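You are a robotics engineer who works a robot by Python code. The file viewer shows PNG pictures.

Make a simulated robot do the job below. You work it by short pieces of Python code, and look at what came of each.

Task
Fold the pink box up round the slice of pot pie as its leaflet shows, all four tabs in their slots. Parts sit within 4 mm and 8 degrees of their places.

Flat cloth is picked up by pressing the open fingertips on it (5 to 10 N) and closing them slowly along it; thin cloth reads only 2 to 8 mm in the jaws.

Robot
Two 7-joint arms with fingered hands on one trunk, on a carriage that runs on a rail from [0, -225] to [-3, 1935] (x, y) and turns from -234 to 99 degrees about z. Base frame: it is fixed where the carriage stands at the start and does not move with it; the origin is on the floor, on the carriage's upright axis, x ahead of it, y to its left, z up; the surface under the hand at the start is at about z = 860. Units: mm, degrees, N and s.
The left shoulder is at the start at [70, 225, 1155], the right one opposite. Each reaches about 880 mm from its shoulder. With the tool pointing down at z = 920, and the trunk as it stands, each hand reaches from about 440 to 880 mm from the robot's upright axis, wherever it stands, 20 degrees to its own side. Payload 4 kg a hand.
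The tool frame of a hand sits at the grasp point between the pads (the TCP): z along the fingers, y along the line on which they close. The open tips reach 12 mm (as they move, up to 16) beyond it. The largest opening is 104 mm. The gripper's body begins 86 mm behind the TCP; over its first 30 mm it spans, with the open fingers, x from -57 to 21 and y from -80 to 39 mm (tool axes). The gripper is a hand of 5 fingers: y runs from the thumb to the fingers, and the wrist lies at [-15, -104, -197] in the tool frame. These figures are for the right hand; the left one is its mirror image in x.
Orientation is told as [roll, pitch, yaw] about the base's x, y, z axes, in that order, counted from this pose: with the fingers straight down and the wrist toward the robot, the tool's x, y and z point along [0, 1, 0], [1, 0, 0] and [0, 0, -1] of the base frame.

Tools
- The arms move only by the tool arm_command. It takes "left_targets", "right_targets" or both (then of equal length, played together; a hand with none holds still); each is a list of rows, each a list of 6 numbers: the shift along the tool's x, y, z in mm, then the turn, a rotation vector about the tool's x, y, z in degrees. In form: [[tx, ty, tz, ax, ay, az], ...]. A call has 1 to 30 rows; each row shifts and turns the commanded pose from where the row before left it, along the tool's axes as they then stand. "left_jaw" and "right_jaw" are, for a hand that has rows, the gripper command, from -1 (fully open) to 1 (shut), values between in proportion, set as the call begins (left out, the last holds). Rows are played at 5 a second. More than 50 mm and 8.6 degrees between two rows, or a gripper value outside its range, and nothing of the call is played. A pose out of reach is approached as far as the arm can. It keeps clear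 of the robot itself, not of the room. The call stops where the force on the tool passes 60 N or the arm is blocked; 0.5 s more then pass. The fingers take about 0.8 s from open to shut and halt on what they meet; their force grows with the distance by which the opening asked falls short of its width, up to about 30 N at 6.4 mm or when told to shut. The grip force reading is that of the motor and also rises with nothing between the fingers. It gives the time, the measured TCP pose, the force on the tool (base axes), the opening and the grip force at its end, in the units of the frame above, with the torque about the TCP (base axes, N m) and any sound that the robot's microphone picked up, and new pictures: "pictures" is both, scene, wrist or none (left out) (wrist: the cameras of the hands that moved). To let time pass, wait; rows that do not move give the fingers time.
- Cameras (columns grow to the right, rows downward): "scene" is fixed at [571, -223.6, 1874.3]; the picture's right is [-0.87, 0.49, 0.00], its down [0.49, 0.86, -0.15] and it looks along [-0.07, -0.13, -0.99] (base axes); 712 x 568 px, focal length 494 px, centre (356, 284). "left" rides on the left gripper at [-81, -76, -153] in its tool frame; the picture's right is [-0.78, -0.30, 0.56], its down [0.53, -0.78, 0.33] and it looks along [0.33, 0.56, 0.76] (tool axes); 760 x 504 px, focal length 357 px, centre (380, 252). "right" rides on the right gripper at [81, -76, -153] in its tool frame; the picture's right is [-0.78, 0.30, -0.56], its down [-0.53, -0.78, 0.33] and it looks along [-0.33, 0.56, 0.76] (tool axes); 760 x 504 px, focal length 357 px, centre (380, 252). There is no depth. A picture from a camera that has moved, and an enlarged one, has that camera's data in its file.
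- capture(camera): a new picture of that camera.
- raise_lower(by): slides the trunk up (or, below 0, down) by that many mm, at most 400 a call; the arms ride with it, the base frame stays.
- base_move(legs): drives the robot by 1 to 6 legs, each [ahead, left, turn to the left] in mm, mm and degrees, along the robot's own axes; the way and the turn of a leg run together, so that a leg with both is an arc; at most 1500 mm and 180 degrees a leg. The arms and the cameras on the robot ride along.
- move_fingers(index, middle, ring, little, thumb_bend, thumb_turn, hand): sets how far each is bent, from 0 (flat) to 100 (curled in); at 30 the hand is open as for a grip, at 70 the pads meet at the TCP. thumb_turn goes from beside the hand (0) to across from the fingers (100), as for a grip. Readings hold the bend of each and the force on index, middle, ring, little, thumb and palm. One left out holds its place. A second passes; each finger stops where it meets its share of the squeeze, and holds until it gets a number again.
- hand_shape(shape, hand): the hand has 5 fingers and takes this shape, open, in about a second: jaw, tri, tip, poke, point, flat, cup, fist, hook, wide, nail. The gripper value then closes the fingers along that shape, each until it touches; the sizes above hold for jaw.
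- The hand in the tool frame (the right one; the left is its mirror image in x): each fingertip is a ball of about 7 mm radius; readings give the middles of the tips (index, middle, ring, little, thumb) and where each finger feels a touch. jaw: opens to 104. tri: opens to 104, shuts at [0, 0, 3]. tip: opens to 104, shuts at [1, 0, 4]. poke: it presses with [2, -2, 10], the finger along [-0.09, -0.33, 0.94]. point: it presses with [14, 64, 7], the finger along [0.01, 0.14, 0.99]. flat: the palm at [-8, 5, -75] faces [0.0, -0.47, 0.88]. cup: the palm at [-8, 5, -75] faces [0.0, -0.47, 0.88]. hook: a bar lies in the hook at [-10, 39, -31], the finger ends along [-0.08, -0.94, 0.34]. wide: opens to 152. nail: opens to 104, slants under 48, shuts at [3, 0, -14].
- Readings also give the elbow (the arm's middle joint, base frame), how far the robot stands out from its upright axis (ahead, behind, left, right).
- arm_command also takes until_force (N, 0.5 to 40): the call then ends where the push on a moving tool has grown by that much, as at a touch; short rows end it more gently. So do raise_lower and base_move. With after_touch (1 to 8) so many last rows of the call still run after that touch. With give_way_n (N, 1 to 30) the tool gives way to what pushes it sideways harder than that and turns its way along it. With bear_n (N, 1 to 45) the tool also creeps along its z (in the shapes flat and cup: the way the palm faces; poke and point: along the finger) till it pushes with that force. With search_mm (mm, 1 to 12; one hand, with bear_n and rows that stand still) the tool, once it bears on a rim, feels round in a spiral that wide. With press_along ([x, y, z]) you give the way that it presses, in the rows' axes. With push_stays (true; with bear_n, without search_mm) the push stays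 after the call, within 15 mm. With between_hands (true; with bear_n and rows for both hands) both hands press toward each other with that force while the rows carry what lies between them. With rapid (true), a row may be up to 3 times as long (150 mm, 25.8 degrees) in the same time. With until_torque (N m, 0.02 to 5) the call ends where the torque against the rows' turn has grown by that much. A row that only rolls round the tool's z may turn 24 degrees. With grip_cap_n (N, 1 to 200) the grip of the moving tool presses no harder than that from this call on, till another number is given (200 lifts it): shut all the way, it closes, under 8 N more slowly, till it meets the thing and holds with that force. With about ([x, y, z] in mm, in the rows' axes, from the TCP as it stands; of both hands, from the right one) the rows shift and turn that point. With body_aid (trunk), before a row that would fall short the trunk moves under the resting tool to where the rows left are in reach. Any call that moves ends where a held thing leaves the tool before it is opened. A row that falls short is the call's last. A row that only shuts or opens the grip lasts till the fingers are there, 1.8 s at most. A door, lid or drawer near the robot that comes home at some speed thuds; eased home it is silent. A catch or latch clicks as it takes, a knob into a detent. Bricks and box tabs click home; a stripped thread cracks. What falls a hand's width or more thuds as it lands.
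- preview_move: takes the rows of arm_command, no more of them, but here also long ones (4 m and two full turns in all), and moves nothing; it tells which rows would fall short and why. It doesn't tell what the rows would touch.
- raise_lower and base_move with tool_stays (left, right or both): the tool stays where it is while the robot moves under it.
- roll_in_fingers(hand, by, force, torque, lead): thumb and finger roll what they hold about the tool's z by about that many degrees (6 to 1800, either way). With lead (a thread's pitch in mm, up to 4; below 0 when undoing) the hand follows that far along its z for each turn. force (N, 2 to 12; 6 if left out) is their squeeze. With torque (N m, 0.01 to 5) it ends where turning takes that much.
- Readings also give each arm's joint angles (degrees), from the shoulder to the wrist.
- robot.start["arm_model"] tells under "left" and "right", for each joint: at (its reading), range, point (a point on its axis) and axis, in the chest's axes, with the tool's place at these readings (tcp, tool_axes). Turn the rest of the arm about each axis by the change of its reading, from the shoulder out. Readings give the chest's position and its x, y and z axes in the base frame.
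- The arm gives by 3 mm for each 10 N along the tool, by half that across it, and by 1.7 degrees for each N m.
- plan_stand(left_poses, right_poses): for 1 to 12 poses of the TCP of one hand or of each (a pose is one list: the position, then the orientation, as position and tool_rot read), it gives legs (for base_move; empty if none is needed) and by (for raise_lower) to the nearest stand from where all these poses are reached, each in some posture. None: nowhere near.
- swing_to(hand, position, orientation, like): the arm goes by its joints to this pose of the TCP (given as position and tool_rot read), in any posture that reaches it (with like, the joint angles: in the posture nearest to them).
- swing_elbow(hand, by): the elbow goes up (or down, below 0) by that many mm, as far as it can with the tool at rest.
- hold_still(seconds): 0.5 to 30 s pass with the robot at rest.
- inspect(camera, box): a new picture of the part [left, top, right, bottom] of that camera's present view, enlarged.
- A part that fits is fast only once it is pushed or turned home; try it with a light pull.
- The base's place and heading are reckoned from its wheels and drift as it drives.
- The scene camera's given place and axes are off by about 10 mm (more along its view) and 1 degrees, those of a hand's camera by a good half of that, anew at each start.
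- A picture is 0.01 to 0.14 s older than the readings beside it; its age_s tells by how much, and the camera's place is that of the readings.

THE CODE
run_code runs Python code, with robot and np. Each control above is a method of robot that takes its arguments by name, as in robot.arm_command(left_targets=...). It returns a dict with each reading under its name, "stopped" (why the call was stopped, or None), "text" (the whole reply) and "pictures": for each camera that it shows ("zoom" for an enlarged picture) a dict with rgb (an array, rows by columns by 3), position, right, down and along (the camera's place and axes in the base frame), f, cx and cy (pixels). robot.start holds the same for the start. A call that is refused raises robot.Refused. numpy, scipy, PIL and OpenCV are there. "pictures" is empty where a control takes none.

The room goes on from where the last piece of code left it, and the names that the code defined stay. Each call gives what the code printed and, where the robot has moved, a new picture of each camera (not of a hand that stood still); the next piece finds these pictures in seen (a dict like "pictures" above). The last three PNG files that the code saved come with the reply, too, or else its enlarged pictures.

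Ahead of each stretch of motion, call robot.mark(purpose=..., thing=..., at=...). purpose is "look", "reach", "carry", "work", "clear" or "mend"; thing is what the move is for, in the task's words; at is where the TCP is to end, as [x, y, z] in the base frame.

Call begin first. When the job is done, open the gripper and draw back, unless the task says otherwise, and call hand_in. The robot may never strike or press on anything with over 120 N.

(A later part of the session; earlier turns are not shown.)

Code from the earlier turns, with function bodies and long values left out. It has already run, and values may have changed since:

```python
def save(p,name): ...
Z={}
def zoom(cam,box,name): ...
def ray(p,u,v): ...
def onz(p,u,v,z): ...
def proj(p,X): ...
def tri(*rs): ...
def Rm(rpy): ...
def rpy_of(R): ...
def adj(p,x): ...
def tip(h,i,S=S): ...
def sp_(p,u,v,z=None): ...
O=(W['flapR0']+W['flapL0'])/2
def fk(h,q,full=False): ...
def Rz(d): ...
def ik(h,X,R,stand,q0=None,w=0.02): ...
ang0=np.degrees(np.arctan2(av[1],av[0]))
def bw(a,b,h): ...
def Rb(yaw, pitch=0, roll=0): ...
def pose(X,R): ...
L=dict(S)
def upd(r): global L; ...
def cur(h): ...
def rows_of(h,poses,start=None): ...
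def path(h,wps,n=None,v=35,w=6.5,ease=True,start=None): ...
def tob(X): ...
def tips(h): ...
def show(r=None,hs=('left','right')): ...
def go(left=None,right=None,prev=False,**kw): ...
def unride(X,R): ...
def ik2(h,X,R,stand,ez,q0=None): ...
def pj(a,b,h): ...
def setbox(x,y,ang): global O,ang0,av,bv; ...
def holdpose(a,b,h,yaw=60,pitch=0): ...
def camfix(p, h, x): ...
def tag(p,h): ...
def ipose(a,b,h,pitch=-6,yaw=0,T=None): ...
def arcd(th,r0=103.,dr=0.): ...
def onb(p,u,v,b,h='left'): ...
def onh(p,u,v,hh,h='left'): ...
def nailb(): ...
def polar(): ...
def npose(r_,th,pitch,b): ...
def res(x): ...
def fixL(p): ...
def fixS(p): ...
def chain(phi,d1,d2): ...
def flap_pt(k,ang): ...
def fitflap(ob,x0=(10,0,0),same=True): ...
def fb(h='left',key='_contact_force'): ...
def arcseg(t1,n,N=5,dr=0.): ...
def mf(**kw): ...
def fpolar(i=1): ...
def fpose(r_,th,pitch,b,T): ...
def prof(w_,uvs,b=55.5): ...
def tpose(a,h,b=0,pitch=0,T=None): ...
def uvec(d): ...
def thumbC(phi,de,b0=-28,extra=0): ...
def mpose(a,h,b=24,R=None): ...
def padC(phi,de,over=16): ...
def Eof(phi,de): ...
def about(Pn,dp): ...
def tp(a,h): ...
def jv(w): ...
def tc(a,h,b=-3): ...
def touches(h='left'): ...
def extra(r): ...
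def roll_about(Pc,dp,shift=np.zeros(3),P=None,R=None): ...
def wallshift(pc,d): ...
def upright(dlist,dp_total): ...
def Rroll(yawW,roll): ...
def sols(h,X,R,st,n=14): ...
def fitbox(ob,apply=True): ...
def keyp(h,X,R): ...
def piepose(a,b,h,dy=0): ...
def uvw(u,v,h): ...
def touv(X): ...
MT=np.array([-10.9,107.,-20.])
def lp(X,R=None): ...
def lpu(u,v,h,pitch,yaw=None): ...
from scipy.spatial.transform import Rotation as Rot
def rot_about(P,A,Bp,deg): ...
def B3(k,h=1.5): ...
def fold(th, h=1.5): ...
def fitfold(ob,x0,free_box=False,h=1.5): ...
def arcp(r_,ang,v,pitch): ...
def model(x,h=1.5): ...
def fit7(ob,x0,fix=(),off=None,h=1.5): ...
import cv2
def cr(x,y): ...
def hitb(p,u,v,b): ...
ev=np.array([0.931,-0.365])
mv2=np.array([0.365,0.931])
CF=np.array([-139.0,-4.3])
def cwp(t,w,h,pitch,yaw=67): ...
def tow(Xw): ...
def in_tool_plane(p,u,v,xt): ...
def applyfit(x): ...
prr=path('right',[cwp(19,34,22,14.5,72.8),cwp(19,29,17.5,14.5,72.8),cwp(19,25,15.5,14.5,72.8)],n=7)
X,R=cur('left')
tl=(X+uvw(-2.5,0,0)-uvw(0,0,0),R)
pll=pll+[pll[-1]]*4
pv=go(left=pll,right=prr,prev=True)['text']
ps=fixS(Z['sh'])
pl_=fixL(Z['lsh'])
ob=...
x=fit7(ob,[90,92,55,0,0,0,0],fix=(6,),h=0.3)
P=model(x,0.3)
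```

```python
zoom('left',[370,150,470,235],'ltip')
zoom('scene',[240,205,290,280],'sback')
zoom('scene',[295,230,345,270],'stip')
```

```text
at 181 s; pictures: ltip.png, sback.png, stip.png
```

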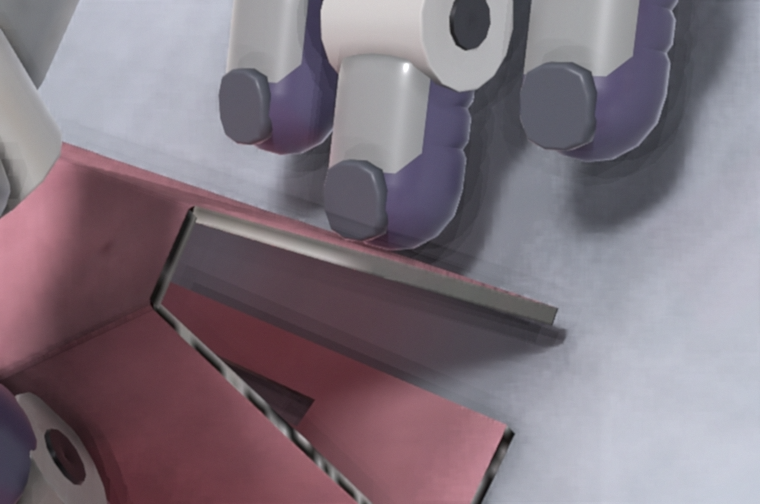

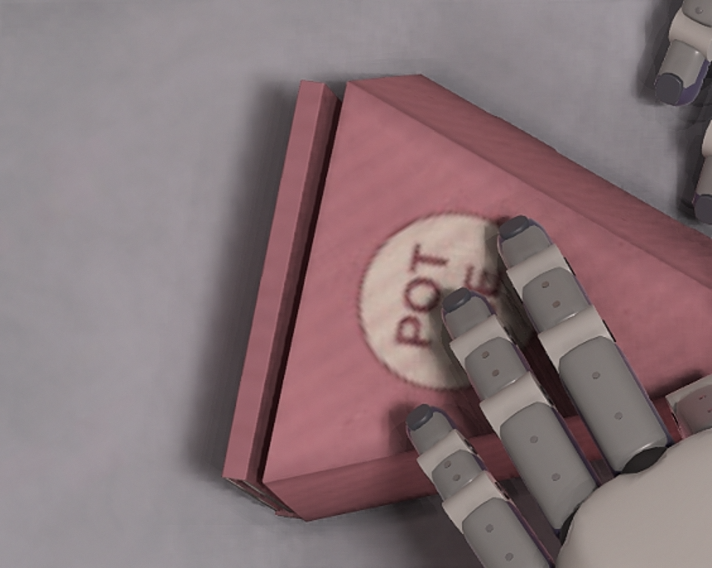

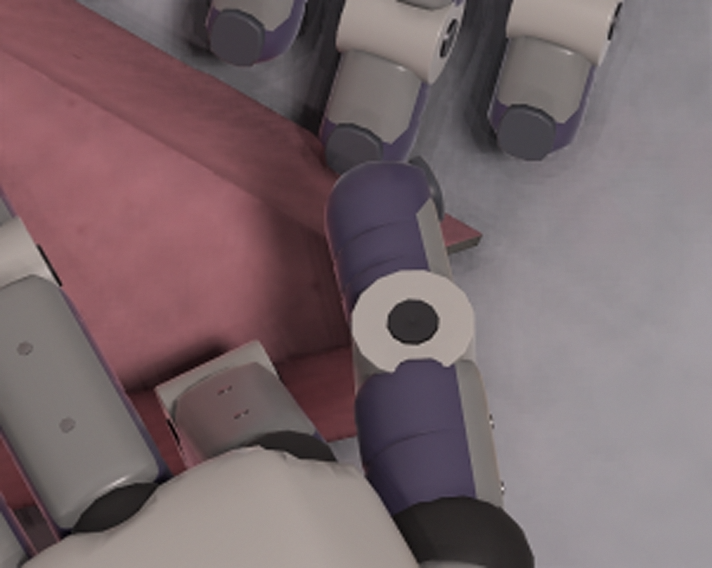

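```python
pb=fixS(Z['sback']); pt=fixS(Z['stip']); plt_=fixL(Z['ltip'])
ob=[('lidB',pb,264,484),('cwB',pb,348,81),('cwEB',pb,420,74),('sideB',pb,305,520),('cwEF',pt,483,237),
    ('lidF',plt_,152,303),('cwF',plt_,191,207),('cwEF',plt_,558,309),('tipR',plt_,514,433)]
x=fit7(ob,[92,90,60,0,0,0,0],fix=(6,),h=0.0,off=plt_)
P=model(x,0.0)
for k in ['cwF','cwB','cwEF','cwEB','lidF','lidB','t3a','t4b']: print(k,np.round(P[k],1),np.round(tow(bw(*P[k])),1))
print('cwEB on table',np.round(tow(onz(pb,420,74,861)),1),'cwB at 46',np.round(tow(onz(pb,348,81,906)),1))
print('cwEF tri',np.round(tow(tri(ray(pt,483,237),ray(plt_,558,309))[0]),1))
print('bw top',np.round(tob(onz(pb,325,83,911)),1),np.round(tob(onz(pb,247,480,911)),1),'lidB',np.round(tob(onz(pb,264,484,911)),1))
```

```text
th1,th2,th3,dx,dy,rot,tilt [92.9 89.7 66.  -1.3  1.2 -0.7  0. ] off [-0.9 -2.7] res [ 0.2 -0.3 -0.1  0.5  0.2 -0.2  0.3 -0.1 -0.6  0.1  0.2  0.1 -0.6 -0.1
  0.2 -0.   0.1  0.1]
cwF [-139.5   -4.5   51. ] [-0.4  0.4 51. ]
cwB [ -9.6 -57.4  46.3] [139.8   2.2  46.3]
cwEF [-147.9  -22.1    4.6] [-1.8 19.8  4.6]
cwEB [-18.3 -74.9  -0.2] [138.2  21.7  -0.2]
lidF [-140.     5.8   50.6] [-4.7 -9.1 50.6]
lidB [-8.4 55.4 50.2] [  99.8 -103.3   50.2]
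t3a [-120.5  -34.1    1.7] [28.1 21.   1.7]
t4b [-42.5 -65.9  -1.3] [112.3  22.1  -1.3]
cwEB on table [137.9  21.2   1. ] cwB at 46 [140.1   2.6  46. ]
cwEF tri [-3.3 19.8  9.6]
bw top [ -4.7 -55.1  51. ] [-3.8 55.5 51. ] lidB [-8.5 55.9 51. ]
at 181 s; pictures: none, as the robot has not moved
```

```python
applyfit(x)
def pp(a,b,h,pitch=17,yaw=90): return (bw(a,b,h),Rb(yaw,pitch))
Xl,Rl=cur('left'); t0=tips('left')[1]
def lrel(du,dh,dv_=0): return (Xl+uvw(du,dv_,dh)-uvw(0,0,0),Rl)
yw=L['right_tool_rot'][2]-ang0
print('yaw',yw,np.round(tow(tips('right')[1]),1),np.round(tob(cur('right')[0]),1))
pll=path('left',[lrel(20,14),lrel(90,45),lrel(175,60)],n=10)
prr=path('right',[cwp(20,39,24,15,yw),cwp(28,42,70,15.5,yw+2),pp(-80,-100,80,16,86)],n=10)
nxt=path('right',[pp(-58,-10,92),pp(-57.7,-4,31)],n=8,start=prr[-1])
print(go(left=pll+[pll[-1]]*8,right=prr+nxt,prev=True)['text'][:40])
for ps_ in (prr[-1],nxt[-1]):
    print(np.round(ps_[0]),np.round(rpy_of(ps_[1]),1),ik2('right',ps_[0],ps_[1],(-213.7,-49,1158),1000,L['right_joint angles']))
print(np.round(pll[-1][0]))
```

```text
old [ 662.7 -527.7  862. ] -37.997399190409666
new [ 662.  -526.4  862. ] -38.6930657837049
yaw 79.0930657837049 [21.9 24.6 15.2] [-156.4 -128.9  -30.5]
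right hand would fall short: row 13, 14, 15, 16, 17, 18 (row 13: the arm is stretched; short by 21.0 mm and 1.0 degrees; no clear posture reaches the last pose from here; it does with the tool turned by [-18.0, -22.0, -8.0] degrees about the base axes; with body_aid the robot looks for a place from which the rows are in reach)
left fingertips at the last pose, as now bent (base frame): [[631.0, -267.0, 948.0], [650.0, -331.0, 983.0], [671.0, -321.0, 985.0], [694.0, -296.0, 993.0], [598.0, -278.0, 1003.0]]
right fingertips at the last pose, as now bent (base frame): [[659.0, -419.0, 938.0], [684.0, -425.0, 934.0], [694.0, -445.0, 937.0], [695.0, -480.0, 938.0], [609.0, -437.0, 948.0]]
right hand would fall short: row 13, 14,
[ 537. -554.  940.] [ -0.  -16.   47.3] (array([ 61.5, -21.2, -11.5,  43.7,  50. , -86.8, -65.5]), np.float64(0.47890203904919226), array([ 159.9, -547.1, 1024.5]), array([ 442.5, -678.2, 1100.7]))
[ 614. -493.  891.] [  0.  -17.   51.3] (array([ 77.7, -23. , -81.1,  15.8, 126.8, -59.5, -78.9]), np.float64(27.651472529624492), array([ 186.3, -540.6, 1095.9]), array([ 495. , -614.7, 1050.5]))
[ 638. -229.  947.]
at 181 s; pictures: scene
```

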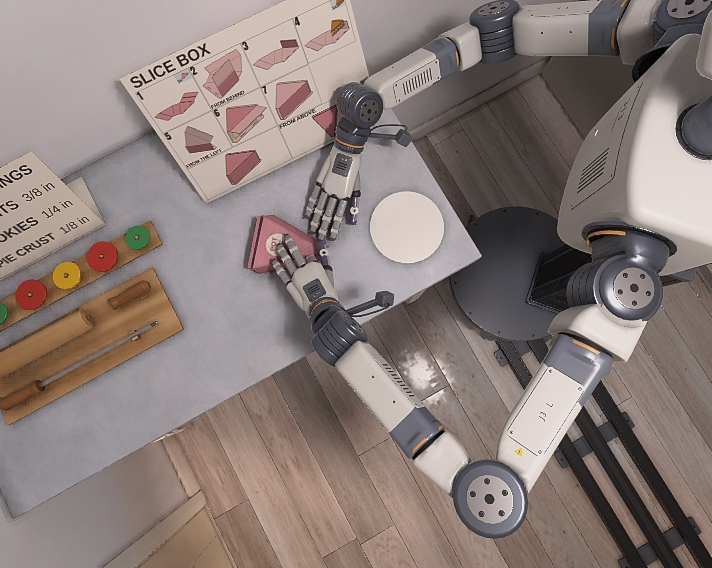

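```python
tgt=pp(-57.7,-4,31); hi=pp(-58,-10,92)
for hd in (-42,-37,-32,-27,-20):
    for ps_ in (hi,tgt):
        o=ik2('right',ps_[0],ps_[1],(-213.7,hd,1158),1030,L['right_joint angles'])
        print(hd,np.round(o[0]),round(float(o[1]),2),np.round(o[2]))
tl=pp(-57.7,0,31,-17,-90); th=pp(-57.7,0,95,-17,-90)
print(np.round(tl[0]),np.round(rpy_of(tl[1]),1))
pl_try=path('left',[lrel(10,25),th,tl],n=14)
print(go(left=pl_try,prev=True)['text'][:300])
for ez in (1100,1160,1220):
    o=ik2('left',tl[0],tl[1],(-213.7,-49,1158),ez,L['left_joint angles']); print(ez,np.round(o[0]),round(float(o[1]),2),np.round(o[2]),np.round(o[3]))
```

```text
-42 [ 72. -23.  -7.  25.  51. -78. -71.] 2.12 [ 217. -531. 1082.]
-42 [ 72. -23. -11.  14.  56. -71. -79.] 4.68 [ 217. -529. 1080.]
-37 [ 66. -17.  -9.  39.  50. -83. -65.] 0.26 [ 225. -535. 1042.]
-37 [ 64. -16. -15.  32.  57. -76. -70.] 0.04 [ 219. -539. 1031.]
-32 [ 65.  -0. -35.  50.  77. -75. -54.] 0.0 [ 215. -597. 1030.]
-32 [ 66.   3. -52.  45.  92. -64. -60.] 0.0 [ 208. -609. 1030.]
-27 [ 65.  11. -45.  59.  86. -70. -49.] 0.0 [ 213. -635. 1030.]
-27 [ 66.  13. -58.  55.  98. -59. -56.] 0.0 [ 208. -642. 1030.]
-20 [ 64.  25. -48.  69.  92. -65. -44.] 0.0 [ 215. -669. 1030.]
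-20 [ 64.  26. -60.  65. 100. -55. -51.] 0.0 [ 211. -673. 1030.]
[ 617. -490.  891.] [   0.    17.  -128.7]
every row is in reach
left fingertips at the last pose, as now bent (base frame): [[590.0, -512.0, 876.0], [559.0, -581.0, 879.0], [580.0, -588.0, 885.0], [610.0, -588.0, 903.0], [542.0, -519.0, 920.0]]
every row is in reach
left fingertips at the last pose, as now bent (base frame): [[590.0, -512.0, 876.0], [559.0, -581.0, 879.0], [580.0, -588.0, 885.0], [610.0, -588.0, 903.0], [542.0, -519.0, 920.0]]
1100 [ 76.  44. -74.  70.  95. -81. -56.] 0.0 [ 548. -165. 1100.] [ 655. -467. 1110.]
1160 [  91.   44. -101.   70.  111.  -70.  -58.] 0.0 [ 553. -167. 1160.] [ 655. -467. 1110.]
1220 [ 106.   39. -128.   70.  132.  -59.  -66.] 0.0 [ 544. -187. 1220.] [ 655. -467. 1110.]
at 181 s; pictures: scene
```

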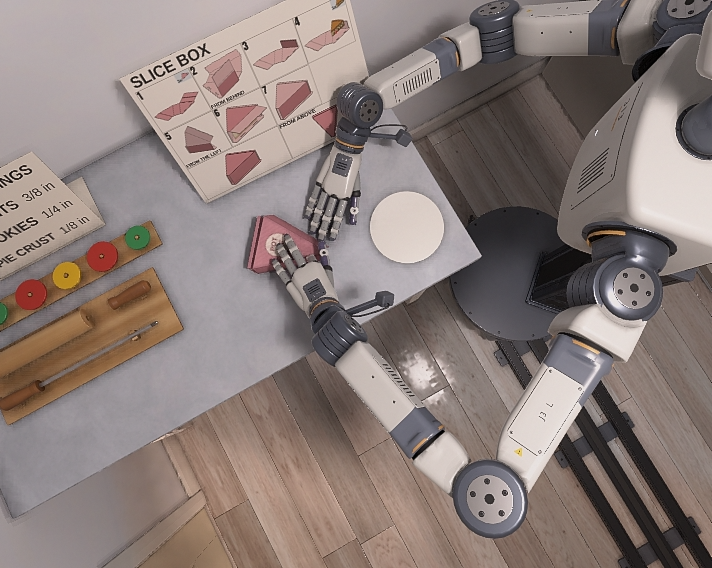

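```python
camT=np.array([81,-76,-153.]); rT=np.array([-0.78,0.30,-0.56]); dT=np.array([-0.53,-0.78,0.33]); aT=np.array([-0.33,0.56,0.76])
sil=np.array([(392,152),(403,133),(440,147),(465,148),(510,179),(560,185),(620,230),(760,310),(760,504),(590,504),(545,380),(500,340),(425,235),(398,185)],np.float32)
def cw3(t,w,h):
    ab=CF+t*ev-w*mv2; return bw(ab[0],ab[1],h)
pts=[cw3(0,0,0),cw3(30,0,1),cw3(49,0,1),cw3(30,20,1),cw3(70,0,1),cw3(0,0,50),cw3(49,0,50),cw3(105,0,1)]
def view(Xc,Rc):
    C=Xc+Rc@camT; out=[]
    for Pw in pts:
        d=Rc.T@(Pw-C); u=380+357*(d@rT)/(d@aT); v=252+357*(d@dT)/(d@aT)
        m=-cv2.pointPolygonTest(sil,(float(u),float(v)),True); m=min(m,v,u,760-u)
        out.append((u,v,m))
    return np.array(out),C
Xr,Rr=cur('right'); tip0=tips('right')[1]; print(tip0)
res=[]
for dx in range(-120,1,15):
  for dy in range(-60,61,15):
    for dz in (5,20,40,70,100):
      for yaw in (20,30,40):
        for pit in (-15,-5,5,15):
            Rc=Rb(yaw-ang0,pit); tp=tip0+[dx,dy,dz]; Xc=tp-Rc@MT
            wr=Xc+Rc@np.array([-15,-104,-197.])
            lf=(wr[1]+665+(wr[2]-860)*0.607)*0.855
            if lf<85: continue
            if tow(tp)[1]<65: continue
            if min(np.linalg.norm(tp-[559,-581,879]),np.linalg.norm(Xc+Rc@np.array([-54,72,-31.])-[559,-581,879]))<50: continue
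            o,C=view(Xc,Rc)
            if o[:7,2].min()<8: continue
            res.append((np.linalg.norm(Xc-Xr)+2*abs(yaw-40)+2*abs(pit-15),dx,dy,dz,yaw,pit,round(o[:7,2].min()),round(o[7,2]),np.round(tow(C)),round(lf)))
res.sort(key=lambda r:r[0])
for r_ in res[:12]: print(r_)
```

```text
[ 540.4 -474.2  875.2]
(np.float64(106.28697518461483), -45, -60, 5, 20, 15, 11, -5, array([-75., 286., 101.]), 106)
(np.float64(109.1972882618997), -30, -60, 5, 30, 5, 11, 2, array([-33., 275., 137.]), 105)
(np.float64(111.92236574468839), -15, -60, 5, 20, 5, 14, 1, array([-57., 243., 137.]), 135)
(np.float64(117.20400661503513), -75, -45, 5, 40, 5, 11, -6, array([-33., 319., 137.]), 90)
(np.float64(119.79548565570337), -45, -60, 5, 30, 5, 14, 9, array([-40., 288., 137.]), 105)
(np.float64(120.09362166095295), -60, -60, 5, 20, 15, 14, 0, array([-83., 299., 101.]), 106)
(np.float64(123.28544135204857), -30, -60, 5, 20, 5, 19, 8, array([-65., 256., 137.]), 135)
(np.float64(124.43194582224706), -45, -45, 5, 40, -5, 18, -1, array([-22., 270., 169.]), 126)
(np.float64(124.76633501079975), -60, -45, 5, 30, 5, 14, 9, array([-61., 293., 137.]), 118)
(np.float64(127.52158497006923), -60, -30, 5, 40, -5, 13, -11, array([-42., 276., 169.]), 139)
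(np.float64(130.04488181262883), -90, -45, 5, 40, 5, 16, -4, array([-40., 332., 137.]), 90)
(np.float64(131.23294731717343), -45, -45, 5, 20, 5, 13, 11, array([-85., 261., 137.]), 148)
at 181 s; pictures: none, as the robot has not moved
```

```python
TH=np.array([0,-48,2.5])
def pinch(a,b,h,pitch=-16,yaw=-96,th=TH):
    Rc=Rb(yaw,pitch); return (bw(a,b,h)-Rc@th,Rc)
Xl,Rl=cur('left'); print(np.round(tob(Xl),1),L['left_tool_rot'][2]-ang0)
top=pinch(-57.5,50,118)
yl=L['left_tool_rot'][2]-ang0
wl=[(Xl+uvw(5,0,28)-uvw(0,0,0),Rb(yl-2,8)),(bw(-100,38,92),Rb((yl-96)/2,-2)),top]
pll=path('left',wl,n=11)
Rv=Rb(32-ang0,2); view_r=(tip0+[-60,-45,8]-Rv@MT,Rv)
prr=path('right',[view_r],n=8); prr=prr+[prr[-1]]*3
ft=np.array(L['left_fingertips'])
for Xc,Rc in pll:
    o=[]
    for f in ft:
        u,v,h=touv(Xc+Rc@f); lid=51+max(0,-u)*np.tan(np.radians(20))
        o.append(f'u{u:5.0f} c{h-7-lid:4.0f}')
    print(' | '.join(o))
print(go(left=pll,right=prr,prev=True)['text'][:30])
print(go(left=pll+path('left',[pinch(-57.5,46,45)],n=5,start=pll[-1]),prev=True)['text'][:30])
```

```text
[-141.2   54.3   26.6] -50.7069342162951
u   12 c -14 | u  -45 c   4 | u  -30 c  11 | u    1 c  32 | u   -9 c  38
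u   13 c   4 | u  -47 c  19 | u  -34 c  26 | u   -4 c  47 | u   -8 c  55
u    7 c  14 | u  -58 c  23 | u  -46 c  29 | u  -18 c  51 | u  -14 c  62
u   -3 c  20 | u  -71 c  22 | u  -61 c  28 | u  -35 c  50 | u  -23 c  65
u  -14 c  21 | u  -84 c  19 | u  -76 c  25 | u  -53 c  47 | u  -33 c  66
u  -22 c  21 | u  -95 c  15 | u  -89 c  21 | u  -68 c  43 | u  -41 c  65
u  -30 c  21 | u -104 c  11 | u -100 c  17 | u  -83 c  39 | u  -48 c  64
u  -38 c  20 | u -113 c   6 | u -110 c  12 | u  -96 c  34 | u  -55 c  62
u  -45 c  19 | u -120 c   1 | u -120 c   6 | u -109 c  28 | u  -62 c  60
u  -52 c  16 | u -127 c  -5 | u -129 c  -1 | u -121 c  21 | u  -68 c  56
u  -56 c  14 | u -130 c  -9 | u -133 c  -4 | u -127 c  17 | u  -71 c  54
every row is in reach
left fingertips at the last pose, as now bent (base frame): [[586.0, -504.0, 952.0], [548.0, -569.0, 958.0], [569.0, -578.0, 963.0], [598.0, -581.0, 981.0], [539.0, -504.0, 998.0]]
right fingertips at the last pose, as now bent (base frame): [[459.0, -505.0, 886.0], [479.0, -520.0, 880.0], [484.0, -542.0, 885.0], [474.0, -574.0, 893.0], [409.0, -503.0, 907.0]]
every row is in reach
left fin
every row is in reach
left fingertips at the last pose, as now bent (base frame): [[584.0, -507.0, 879.0], [546.0, -572.0, 885.0], [566.0, -582.0, 890.0], [596.0, -584.0, 908.0], [536.0, -508.0, 925.0]]
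every row is in reach
left fin
at 181 s; pictures: scene
```

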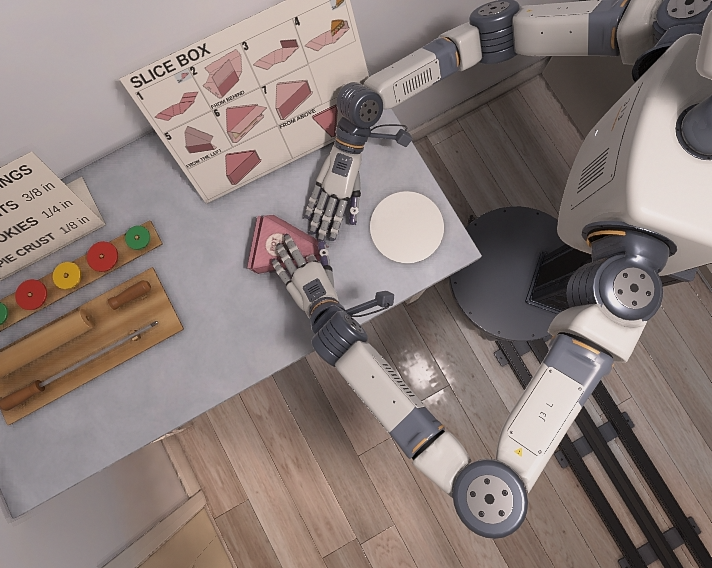

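```python
robot.mark(purpose='reach',thing='closing wall (step 7)',at=[float(x) for x in pinch(-57.5,46,45)[0]])
r=go(left=pll,right=prr,grip_cap_n=12); last=r; extra(r)
r=robot.move_fingers(hand='left',index=25,thumb_turn=100,thumb_bend=39); upd(r); last=r
print(L['left_bend'],L['left_fingertips'])
zoom('scene',[235,195,365,299],'sh')
zoom('right',[320,20,620,220],'rsh')
```

```text
stopped: None t 183.3 {"left joints allow a turn about the tool's z of": [100.0, -230.0], "right joints allow a turn about the tool's z of": [180.0, -150.0]}
left pos [613.7, -485.4, 966.0] box [-63.3   1.9 106. ] rot [-0.1, 16.3, -134.7] F [0.0, -0.1, 0.2] T [0.01, -0.02, 0.01] w 51.3 g 0.1 ff [0.0, 0.1, 0.0, 0.0, 0.0, 0.0]
    elbow [550.6, -162.9, 1201.6] q [99.5, 45.4, -102.5, 71.6, 116.7, -76.9, -62.9] chest z 1162.3
    tips(box) [[-72.7, -31.1, 92.5], [-63.3, -106.3, 95.0], [-42.2, -100.9, 100.2], [-17.5, -84.5, 119.7], [-111.3, -61.2, 136.1]]
right pos [383.5, -566.2, 859.5] box [-192.5 -205.1   -0.5] rot [0.3, -1.1, 32.1] F [0.5, -0.3, 0.0] T [0.0, -0.01, 0.01] w 0.0 g 0.1 ff [0.0, 0.0, 0.0, 0.0, 0.0, 0.0]
    elbow [-10.5, -695.6, 1009.2] q [60.3, 19.9, -68.3, 91.1, 74.4, -63.9, -19.6] chest z 1162.3
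    tips(box) [[-172.8, -110.9, 26.9], [-147.6, -108.9, 20.4], [-130.2, -122.9, 24.3], [-116.3, -154.8, 33.4], [-211.5, -140.3, 47.6]]
{}
[35.0, 0.0, 1.0, 2.0, 82.0, 22.0] [[-5.7, 54.0, 3.4], [11.3, 106.3, -19.6], [31.7, 97.6, -22.6], [54.6, 74.0, -36.0], [-60.0, 37.4, -38.9]]
at 185 s; pictures: scene, right, left, sh.png, rsh.png
```

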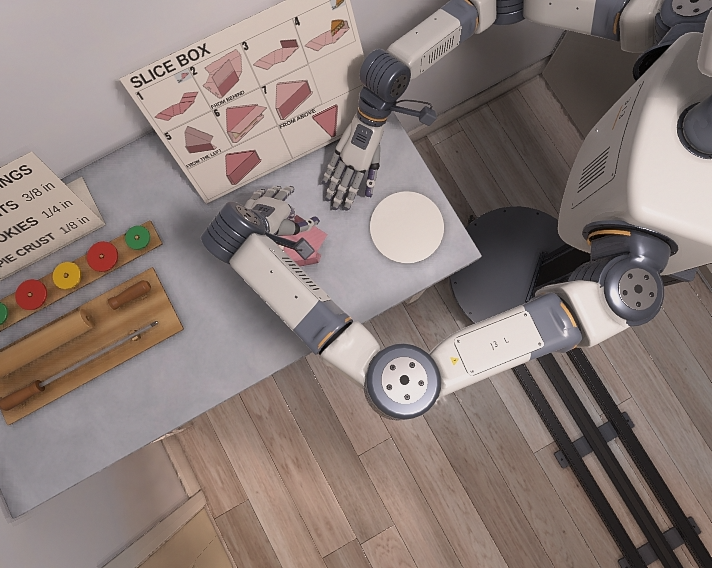

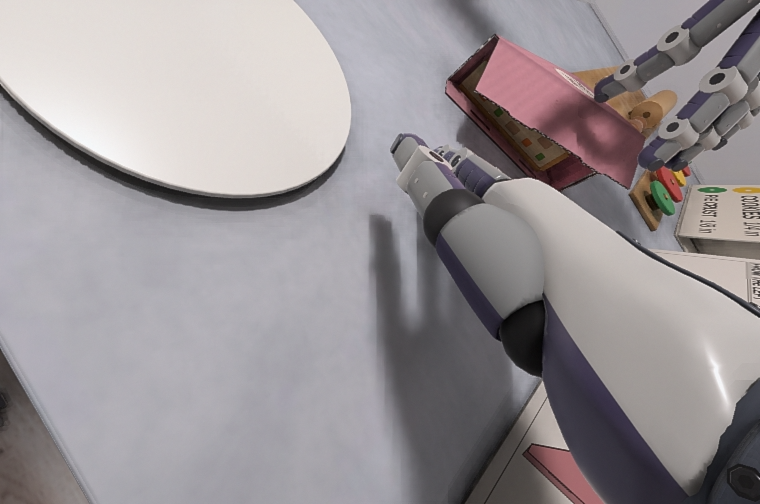

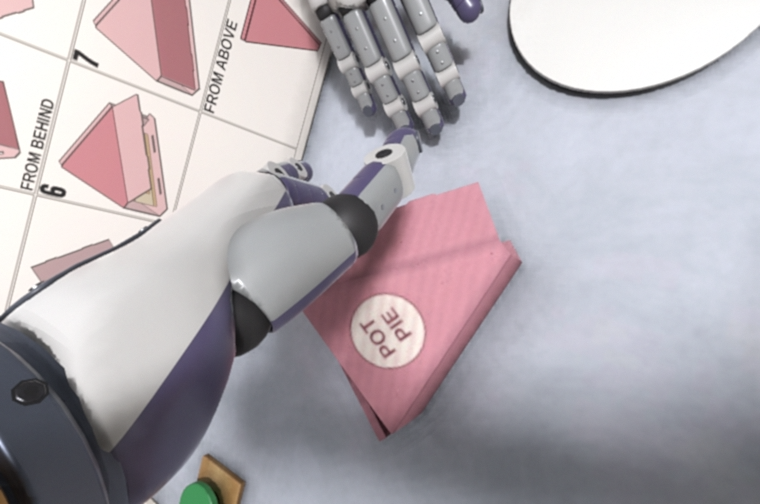

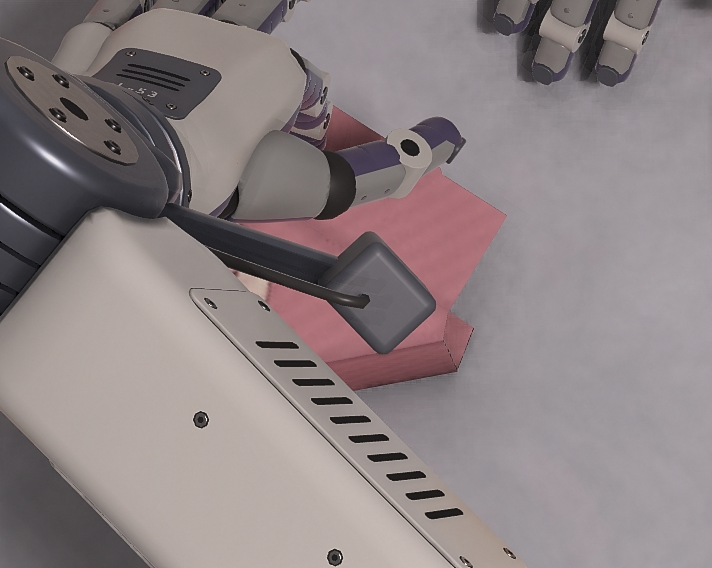

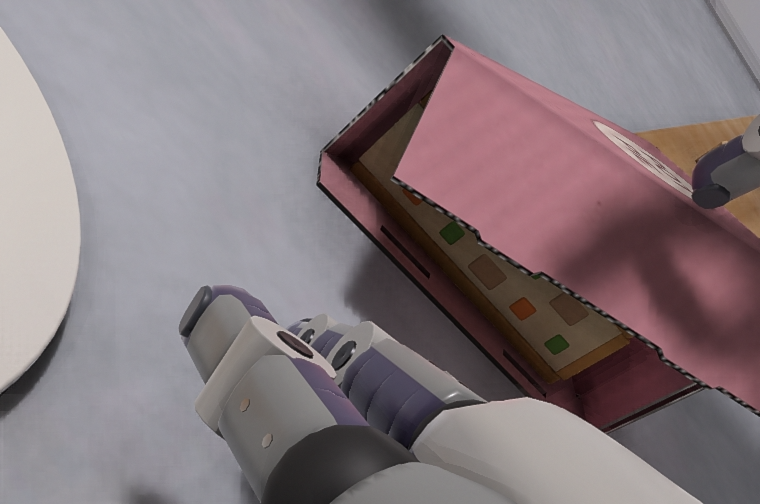

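```python
zoom('right',[430,20,680,200],'rb')
zoom('left',[290,170,560,450],'lb')
```

```text
at 185 s; pictures: rb.png, lb.png
```

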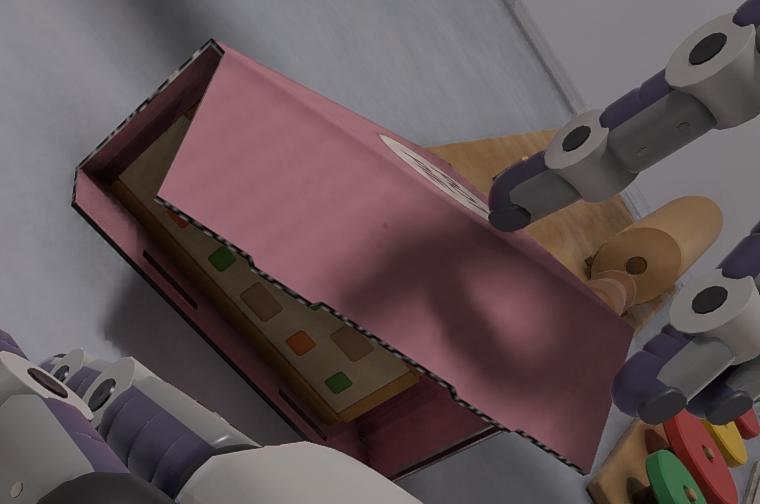

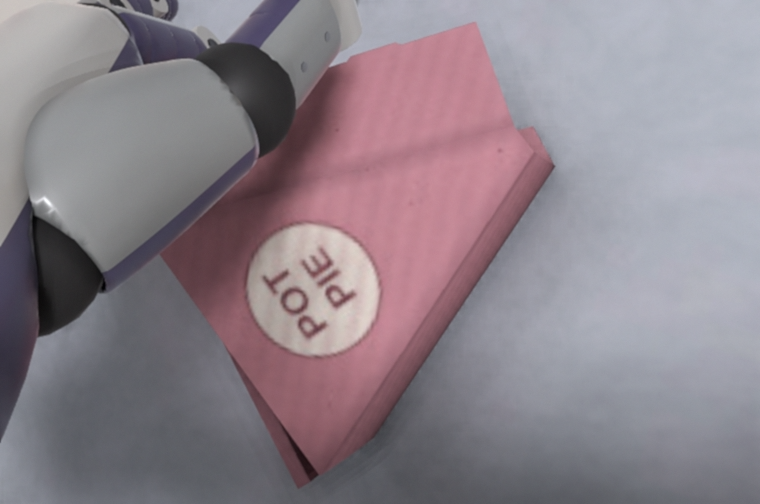

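```python
prb=Z['rb']; plb=fixL(Z['lb']); ps=fixS(Z['sh'])
obL=[('lidF',plb,535,152),('cwF',plb,516,130),('cwEF',plb,476,22),('tipL',plb,555,166),('tipR',plb,534,128),('lidB',plb,319,475),('sideB',plb,376,435)]
obR=[('lidF',prb,212,39),('cwF',prb,224,48),('cwEF',prb,159,196),('tipL',prb,77,168),('tipR',prb,72,204),('cwEB',prb,587,473),('cwB',prb,634,328)]
obS=[('cwEF',ps,507,215),('tipL',ps,456,371),('tipR',ps,473,328)]
xa=fit7(obL+obR+obS,[92,70,40,0,0,0,0],fix=(6,),h=0.0,off=prb)
xl=fit7(obL,[92,70,40,0,0,0,0],fix=(6,),h=0.0)
xr=fit7(obR,[92,70,40,0,0,0,0],fix=(6,),h=0.0)
P=model(xa,0.0)
for k in ['cwF','cwB','cwEF','cwEB','lidF','lidB','t3a','t4b']: print(k,np.round(P[k],1),np.round(tow(bw(*P[k])),1))
```

```text
th1,th2,th3,dx,dy,rot,tilt [92.6 68.3 36.6  8.8  4.7 -1.8  0. ] off [ 2.  -2.8] res [ 0.6 -0.3  0.1 -0.9 -0.1 -0.6  0.7 -0.2  0.6 -0.4 -0.   0.4 -2.1  1.1
 -0.7  0.5  0.5  1.5 -0.5 -0.1  0.6 -0.1  0.9 -0.6 -0.3 -0.4 -0.5 -0.8
 -0.3 -0.1  0.2 -0.3 -0.1  0.2]
th1,th2,th3,dx,dy,rot,tilt [92.7 69.1 37.2  8.8  4.8 -1.6  0. ] off [] res [ 0.4 -0.4 -0.2 -1.  -0.1  0.   0.6 -0.3  0.4 -0.5  0.1  0.6 -1.8  1.4]
th1,th2,th3,dx,dy,rot,tilt [92.8 67.1 37.  11.5  7.5 -3.6  0. ] off [] res [-1.   1.5  0.1  2.  -1.4 -1.   0.7  0.4  0.6 -0.6 -0.3 -0.9 -0.1 -0.4]
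cwF [-129.8    1.4   54.3] [ 6.4 -8.7 54.3]
cwB [ -2.6 -49.1  85.1] [143.4  -8.1  85.1]
cwEF [-142.8  -43.3   36. ] [10.7 37.7 36. ]
cwEB [-15.7 -93.9  66.6] [147.5  38.5  66.6]
lidF [-129.9   11.    50.6] [  2.9 -17.6  50.6]
lidB [ 2.7 58.1 50.2] [ 109.1 -109.8   50.2]
t3a [-116.1  -56.    41.8] [40.2 39.8 41.8]
t4b [-39.7 -86.5  60.2] [122.4  40.2  60.2]
at 185 s; pictures: none, as the robot has not moved
```

```python
xa[3:6]=[8.8,4.7,-1.7]
applyfit(xa)
TH=np.array([0,-38,3.])
hov=pinch(-57.5,46,100,-10,-96,TH)
pll=path('left',[hov],n=5)
pv=go(left=pll,prev=True)['text']
if pv.startswith('every row is in reach'):
    robot.mark(purpose='reach',thing='closing wall (step 7)',at=[float(x) for x in pinch(-57.5,46,45,-16,-96,TH)[0]])
    r=go(left=pll,grip_cap_n=200); last=r; print(L['left_bend'],L['left_fingertips'])
    r=robot.move_fingers(hand='left',index=12,thumb_turn=100,thumb_bend=47); upd(r); last=r
    print(L['left_bend'],L['left_fingertips'])
    print([np.round(tob(t),1) for t in tips('left')])
```

```text
old [ 662.  -526.4  862. ] -38.6930657837049
new [ 670.6 -529.6  862. ] -40.393065783704905
every row is in reach
left fingertips at the last pose, as now bent (base frame): [[589.0, -515.0, 946.0], [561.0, -566.0, 960.0], [581.0, -575.0, 964.0], [612.0, -577.0, 980.0], [558.0, -470.0, 990.0]]
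stopped: None t 186.2 {"left joints allow a turn about the tool's z of": [90.0, -240.0]}
left pos [630.4, -484.3, 956.8] box [-60.    8.5  96.8] rot [0.1, 10.0, -136.3] F [-0.2, 0.0, -0.8] T [-0.01, 0.0, -0.03] w 113.1 g 0.1 ff [0.1, 0.0, 0.2, 0.0, 0.0, 0.0]
    elbow [550.9, -156.5, 1189.4] q [96.1, 46.5, -100.5, 66.1, 121.9, -76.7, -72.0] chest z 1164.5
    tips(box) [[-73.9, -53.4, 84.8], [-59.9, -100.2, 97.7], [-38.8, -94.3, 102.2], [-13.9, -75.9, 119.5], [-131.7, 53.7, 126.4]]
[26.0, 0.0, 1.0, 2.0, 33.0, 33.0] [[-7.4, 64.1, 0.9], [11.3, 106.3, -19.6], [31.7, 97.6, -22.6], [54.6, 74.0, -36.0], [-75.9, -42.2, -22.7]]
[12.0, 0.0, 1.0, 3.0, 32.0, 100.0] [[-8.6, 83.5, -10.9], [11.3, 106.3, -19.6], [31.7, 97.6, -22.6], [54.6, 74.0, -36.0], [1.1, -47.3, 3.4]]
[array([-77.4, -74.2,  93.1]), array([ -60.1, -100.1,   97.8]), array([-39. , -94.2, 102.3]), array([-14.1, -75.7, 119.6]), array([-54.2,  55.4, 101.8])]
at 188 s; pictures: scene, left
```

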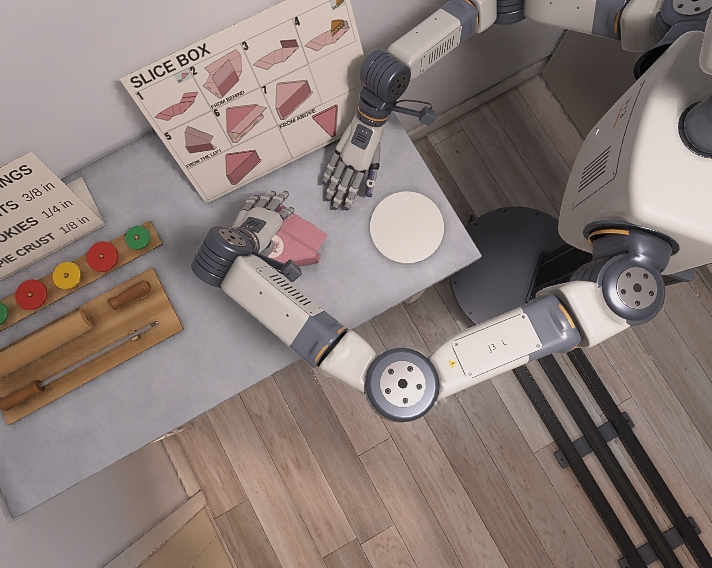

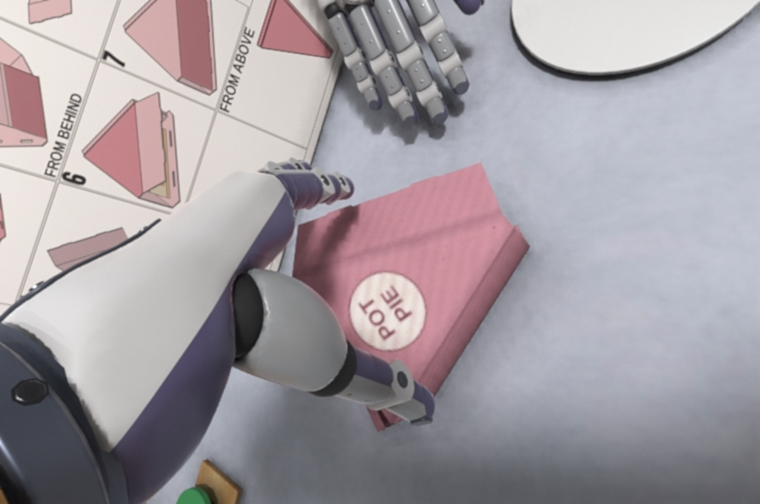

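```python
pll=path('left',[pinch(-55,47,82,-10,-96,TH)],n=3)
r=go(left=pll); last=r; print(L['left_bend'],L['left_fingertips'])
print([np.round(tob(t),1) for t in tips('left')], np.round(tow(tips('left')[0]),1), np.round(touv(tips('left')[4]),1))
zoom('right',[430,0,700,200],'rb')
zoom('left',[270,140,570,460],'lb')
```

```text
stopped: None t 188.7 {"left joints allow a turn about the tool's z of": [90.0, -240.0]}
left pos [632.8, -483.4, 940.1] box [-58.8  10.7  80.1] rot [0.1, 10.0, -136.3] F [0.0, 0.1, 0.0] T [0.0, 0.0, 0.02] w 117.8 g 0.1 ff [0.0, 0.0, 0.1, 0.0, 0.0, 0.0]
    elbow [558.1, -161.3, 1181.0] q [94.2, 46.3, -100.2, 65.6, 121.4, -75.4, -72.9] chest z 1164.5
    tips(box) [[-76.0, -72.1, 76.3], [-58.7, -98.0, 81.0], [-37.6, -92.1, 85.5], [-12.7, -73.6, 102.8], [-52.4, 59.8, 84.7]]
[12.0, 0.0, 1.0, 3.0, 32.0, 100.0] [[-8.6, 83.5, -10.9], [11.3, 106.3, -19.6], [31.7, 97.6, -22.6], [54.6, 74.0, -36.0], [1.3, -49.5, 4.1]]
[array([-76. , -72.1,  76.3]), array([-58.7, -98. ,  81. ]), array([-37.6, -92.1,  85.5]), array([-12.7, -73.6, 102.8]), array([-52.4,  59.8,  84.7])] [83.4 40.1 76.3] [19.1 39.5 84.7]
at 189 s; pictures: scene, left, rb.png, lb.png
```

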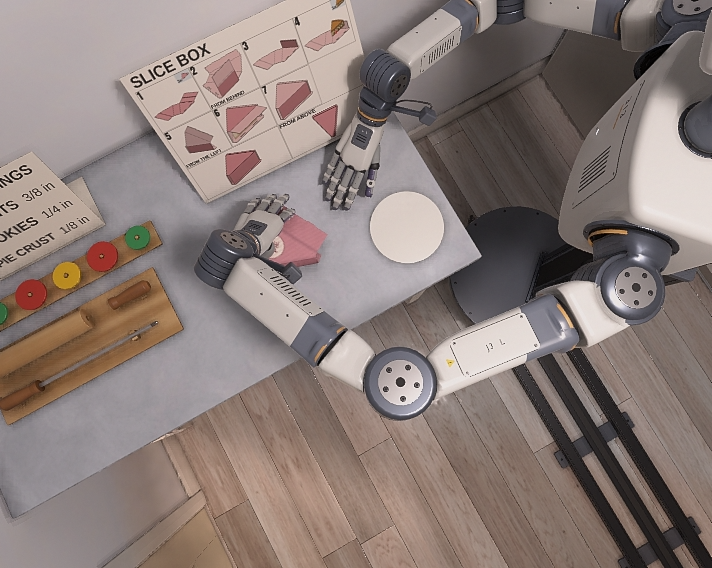

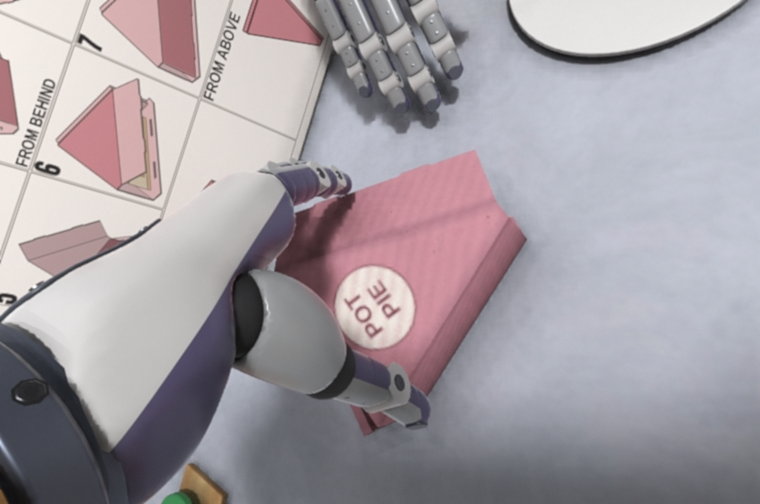

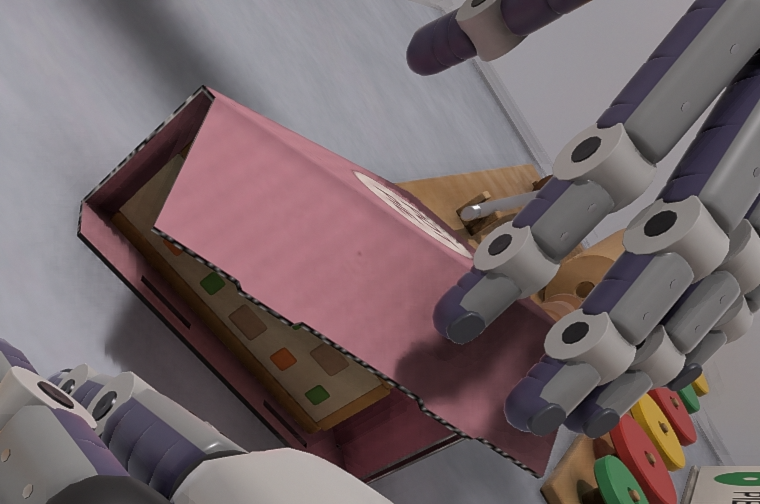

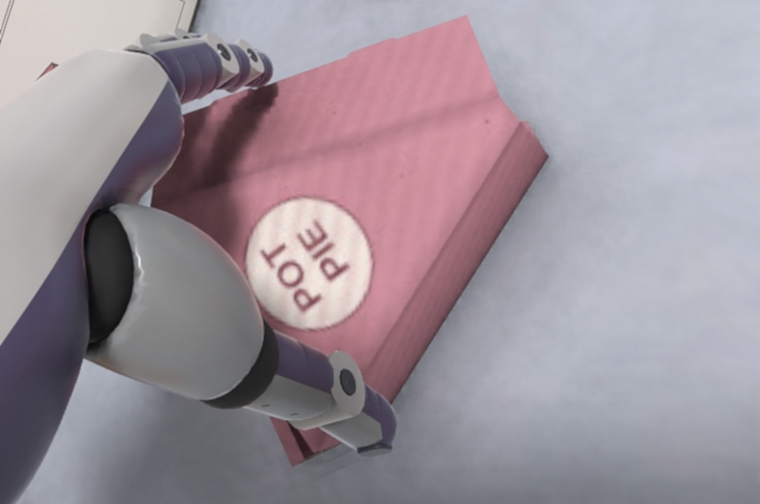

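```python
X,R=cur('left'); plb=fixL(Z['lb']); prb=Z['rb']
for nm,(u,v),xt in [('th IP',(347,383),-8),('th tip',(372,425),1),('th MCP',(243,368),0),('idx DIP',(252,56),-16),('idx PIP',(222,52),-17)]:
    print(nm,np.round(in_tool_plane(plb,u,v,xt),1))
obL=[('lidF',plb,521,121),('cwF',plb,499,97),('cwEF',plb,467,14),('tipL',plb,549,156),('tipR',plb,528,123)]
obR=[('lidF',prb,205,86),('cwF',prb,216,94),('cwEF',prb,153,225),('tipL',prb,82,202),('tipR',prb,78,236),('cwEB',prb,544,476)]
xa=fit7(obL+obR,[92,70,40,0,0,0,0],fix=(6,),h=0.0,off=prb)
for nm,Pw,px in [('idx tip',tips('left')[0],(459,316)),('thumb tip',tips('left')[4],(430,52)),('mid tip',tips('left')[1],(531,408))]:
    print(nm,np.round(proj(prb,Pw),1),px)
print(np.round(proj(prb,bw(*model(xa,0)['cwEF'])),1))
```

```text
th IP [ -8.  -42.5 -18.5]
th tip [  1.  -50.    4.2]
th MCP [  0.  -37.1 -48.8]
idx DIP [-16.   77.3 -22.1]
idx PIP [-17.   62.2 -43.7]
th1,th2,th3,dx,dy,rot,tilt [92.5 67.6 37.5 -0.8 -1.7 -1.2  0. ] off [ 2.6 -2.4] res [ 0.1  0.1  0.7  0.6 -0.1  0.1 -0.4 -0.  -0.1 -0.9 -1.2  0.3 -0.1  1.1
 -0.1  0.   0.7 -0.   0.5 -1.3  0.1 -0. ]
idx tip [451.2 320.6] (459, 316)
thumb tip [424.7  56.5] (430, 52)
mid tip [524.9 409.3] (531, 408)
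[144.7 232.8]
at 189 s; pictures: none, as the robot has not moved
```

```python
applyfit(xa)
IX=np.array([-8.6,83.5,-10.9])
def ipose(t,w,h,pitch,yaw=-96):
    Rc=Rb(yaw,pitch); return (cw3(t,w,h)-Rc@IX,Rc)
B1=ipose(82,36,24.5,-17.5)
for nm,f in [('thumb now',[1.3,-49.5,4.1]),('thumb -38',[1,-38,3.5])]:
    print(nm,np.round(touv(B1[0]+B1[1]@np.array(f)),1))
for nm,f in [('idx12',IX),('idx26',[-7.4,64.1,0.9]),('idx35',[-5.7,54,3.4]),('mid',[11.3,106.3,-19.6]),('ring',[31.7,97.6,-22.6]),('little',[54.6,74,-36])]:
    print(nm,np.round(tow(B1[0]+B1[1]@np.array(f)),1))
print('now',np.round(tow(tips('left')[0]),1))
print([np.round(tow(t),1) for t in tips('right')])
```

```text
old [ 670.6 -529.6  862. ] -40.393065783704905
new [ 668.1 -531.3  862. ] -41.54990293448235
thumb now [21.  38.6 50.2]
thumb -38 [11.2 44.  47.3]
idx12 [82.  36.  24.5]
idx26 [77.3 14.4 19.1]
idx35 [76.2  4.  19.7]
mid [107.7  54.2  25.9]
ring [125.4  41.6  31.4]
little [142.5  17.8  51.3]
now [85.  38.  76.3]
[array([  8.9, 120.6,  26.8]), array([ 31. , 108.4,  20.3]), array([ 52.6, 114. ,  24.2]), array([ 77.8, 137.8,  33.3]), array([-14.3, 163.3,  47.5])]
at 189 s; pictures: none, as the robot has not moved
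```

```python
pll=path('left',[ipose(83,38,58,-12),B1],n=7)
pv=go(left=pll,prev=True)['text']
if pv.startswith('every row is in reach'):
    robot.mark(purpose='work',thing='closing wall (step 7)',at=[float(x) for x in B1[0]])
    r=go(left=pll,grip_cap_n=16); last=r; extra(r)
    print(L['left_bend'],L['left_fingertips'],touches('left'))
    print(np.round(tow(tips('left')[0]),1), np.round(touv(tips('left')[4]),1))
    zoom('right',[430,20,680,200],'rb')
    zoom('left',[270,100,600,420],'lb')
```

```text
every row is in reach
left fingertips at the last pose, as now bent (base frame): [[566.0, -531.0, 884.0], [561.0, -563.0, 886.0], [581.0, -573.0, 892.0], [610.0, -578.0, 910.0], [669.0, -451.0, 909.0]]
stopped: None t 190.6 {'left_touch': [[-7.9, 78.6, -2.7], None, None, None, None], "left joints allow a turn about the tool's z of": [100.0, -230.0]}
left pos [632.6, -481.3, 897.6] box [-59.8  13.9  37.6] rot [-0.1, 17.1, -137.9] F [-0.6, -0.8, 0.1] T [-0.03, 0.02, -0.01] w 122.0 g 0.3 ff [0.5, 0.0, 0.0, 0.1, 0.0, 0.0]
    elbow [552.3, -172.5, 1167.0] q [92.0, 44.0, -102.7, 66.5, 115.0, -73.1, -71.2] chest z 1164.5
    tips(box) [[-77.6, -65.2, 22.5], [-60.4, -94.1, 25.1], [-39.3, -89.0, 30.4], [-14.4, -73.0, 50.2], [-51.5, 67.5, 51.5]]
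{}
[14.0, 0.0, 1.0, 3.0, 32.0, 100.0] [[-9.0, 81.4, -9.2], [11.3, 106.3, -19.6], [31.7, 97.6, -22.6], [54.6, 74.0, -36.0], [2.3, -55.9, 2.6]] [[-76.0, -60.7, 17.1], None, None, None, None]
[79.4 34.3 22.5] [26.  35.8 51.5]
at 191 s; pictures: scene, left, rb.png, lb.png
```

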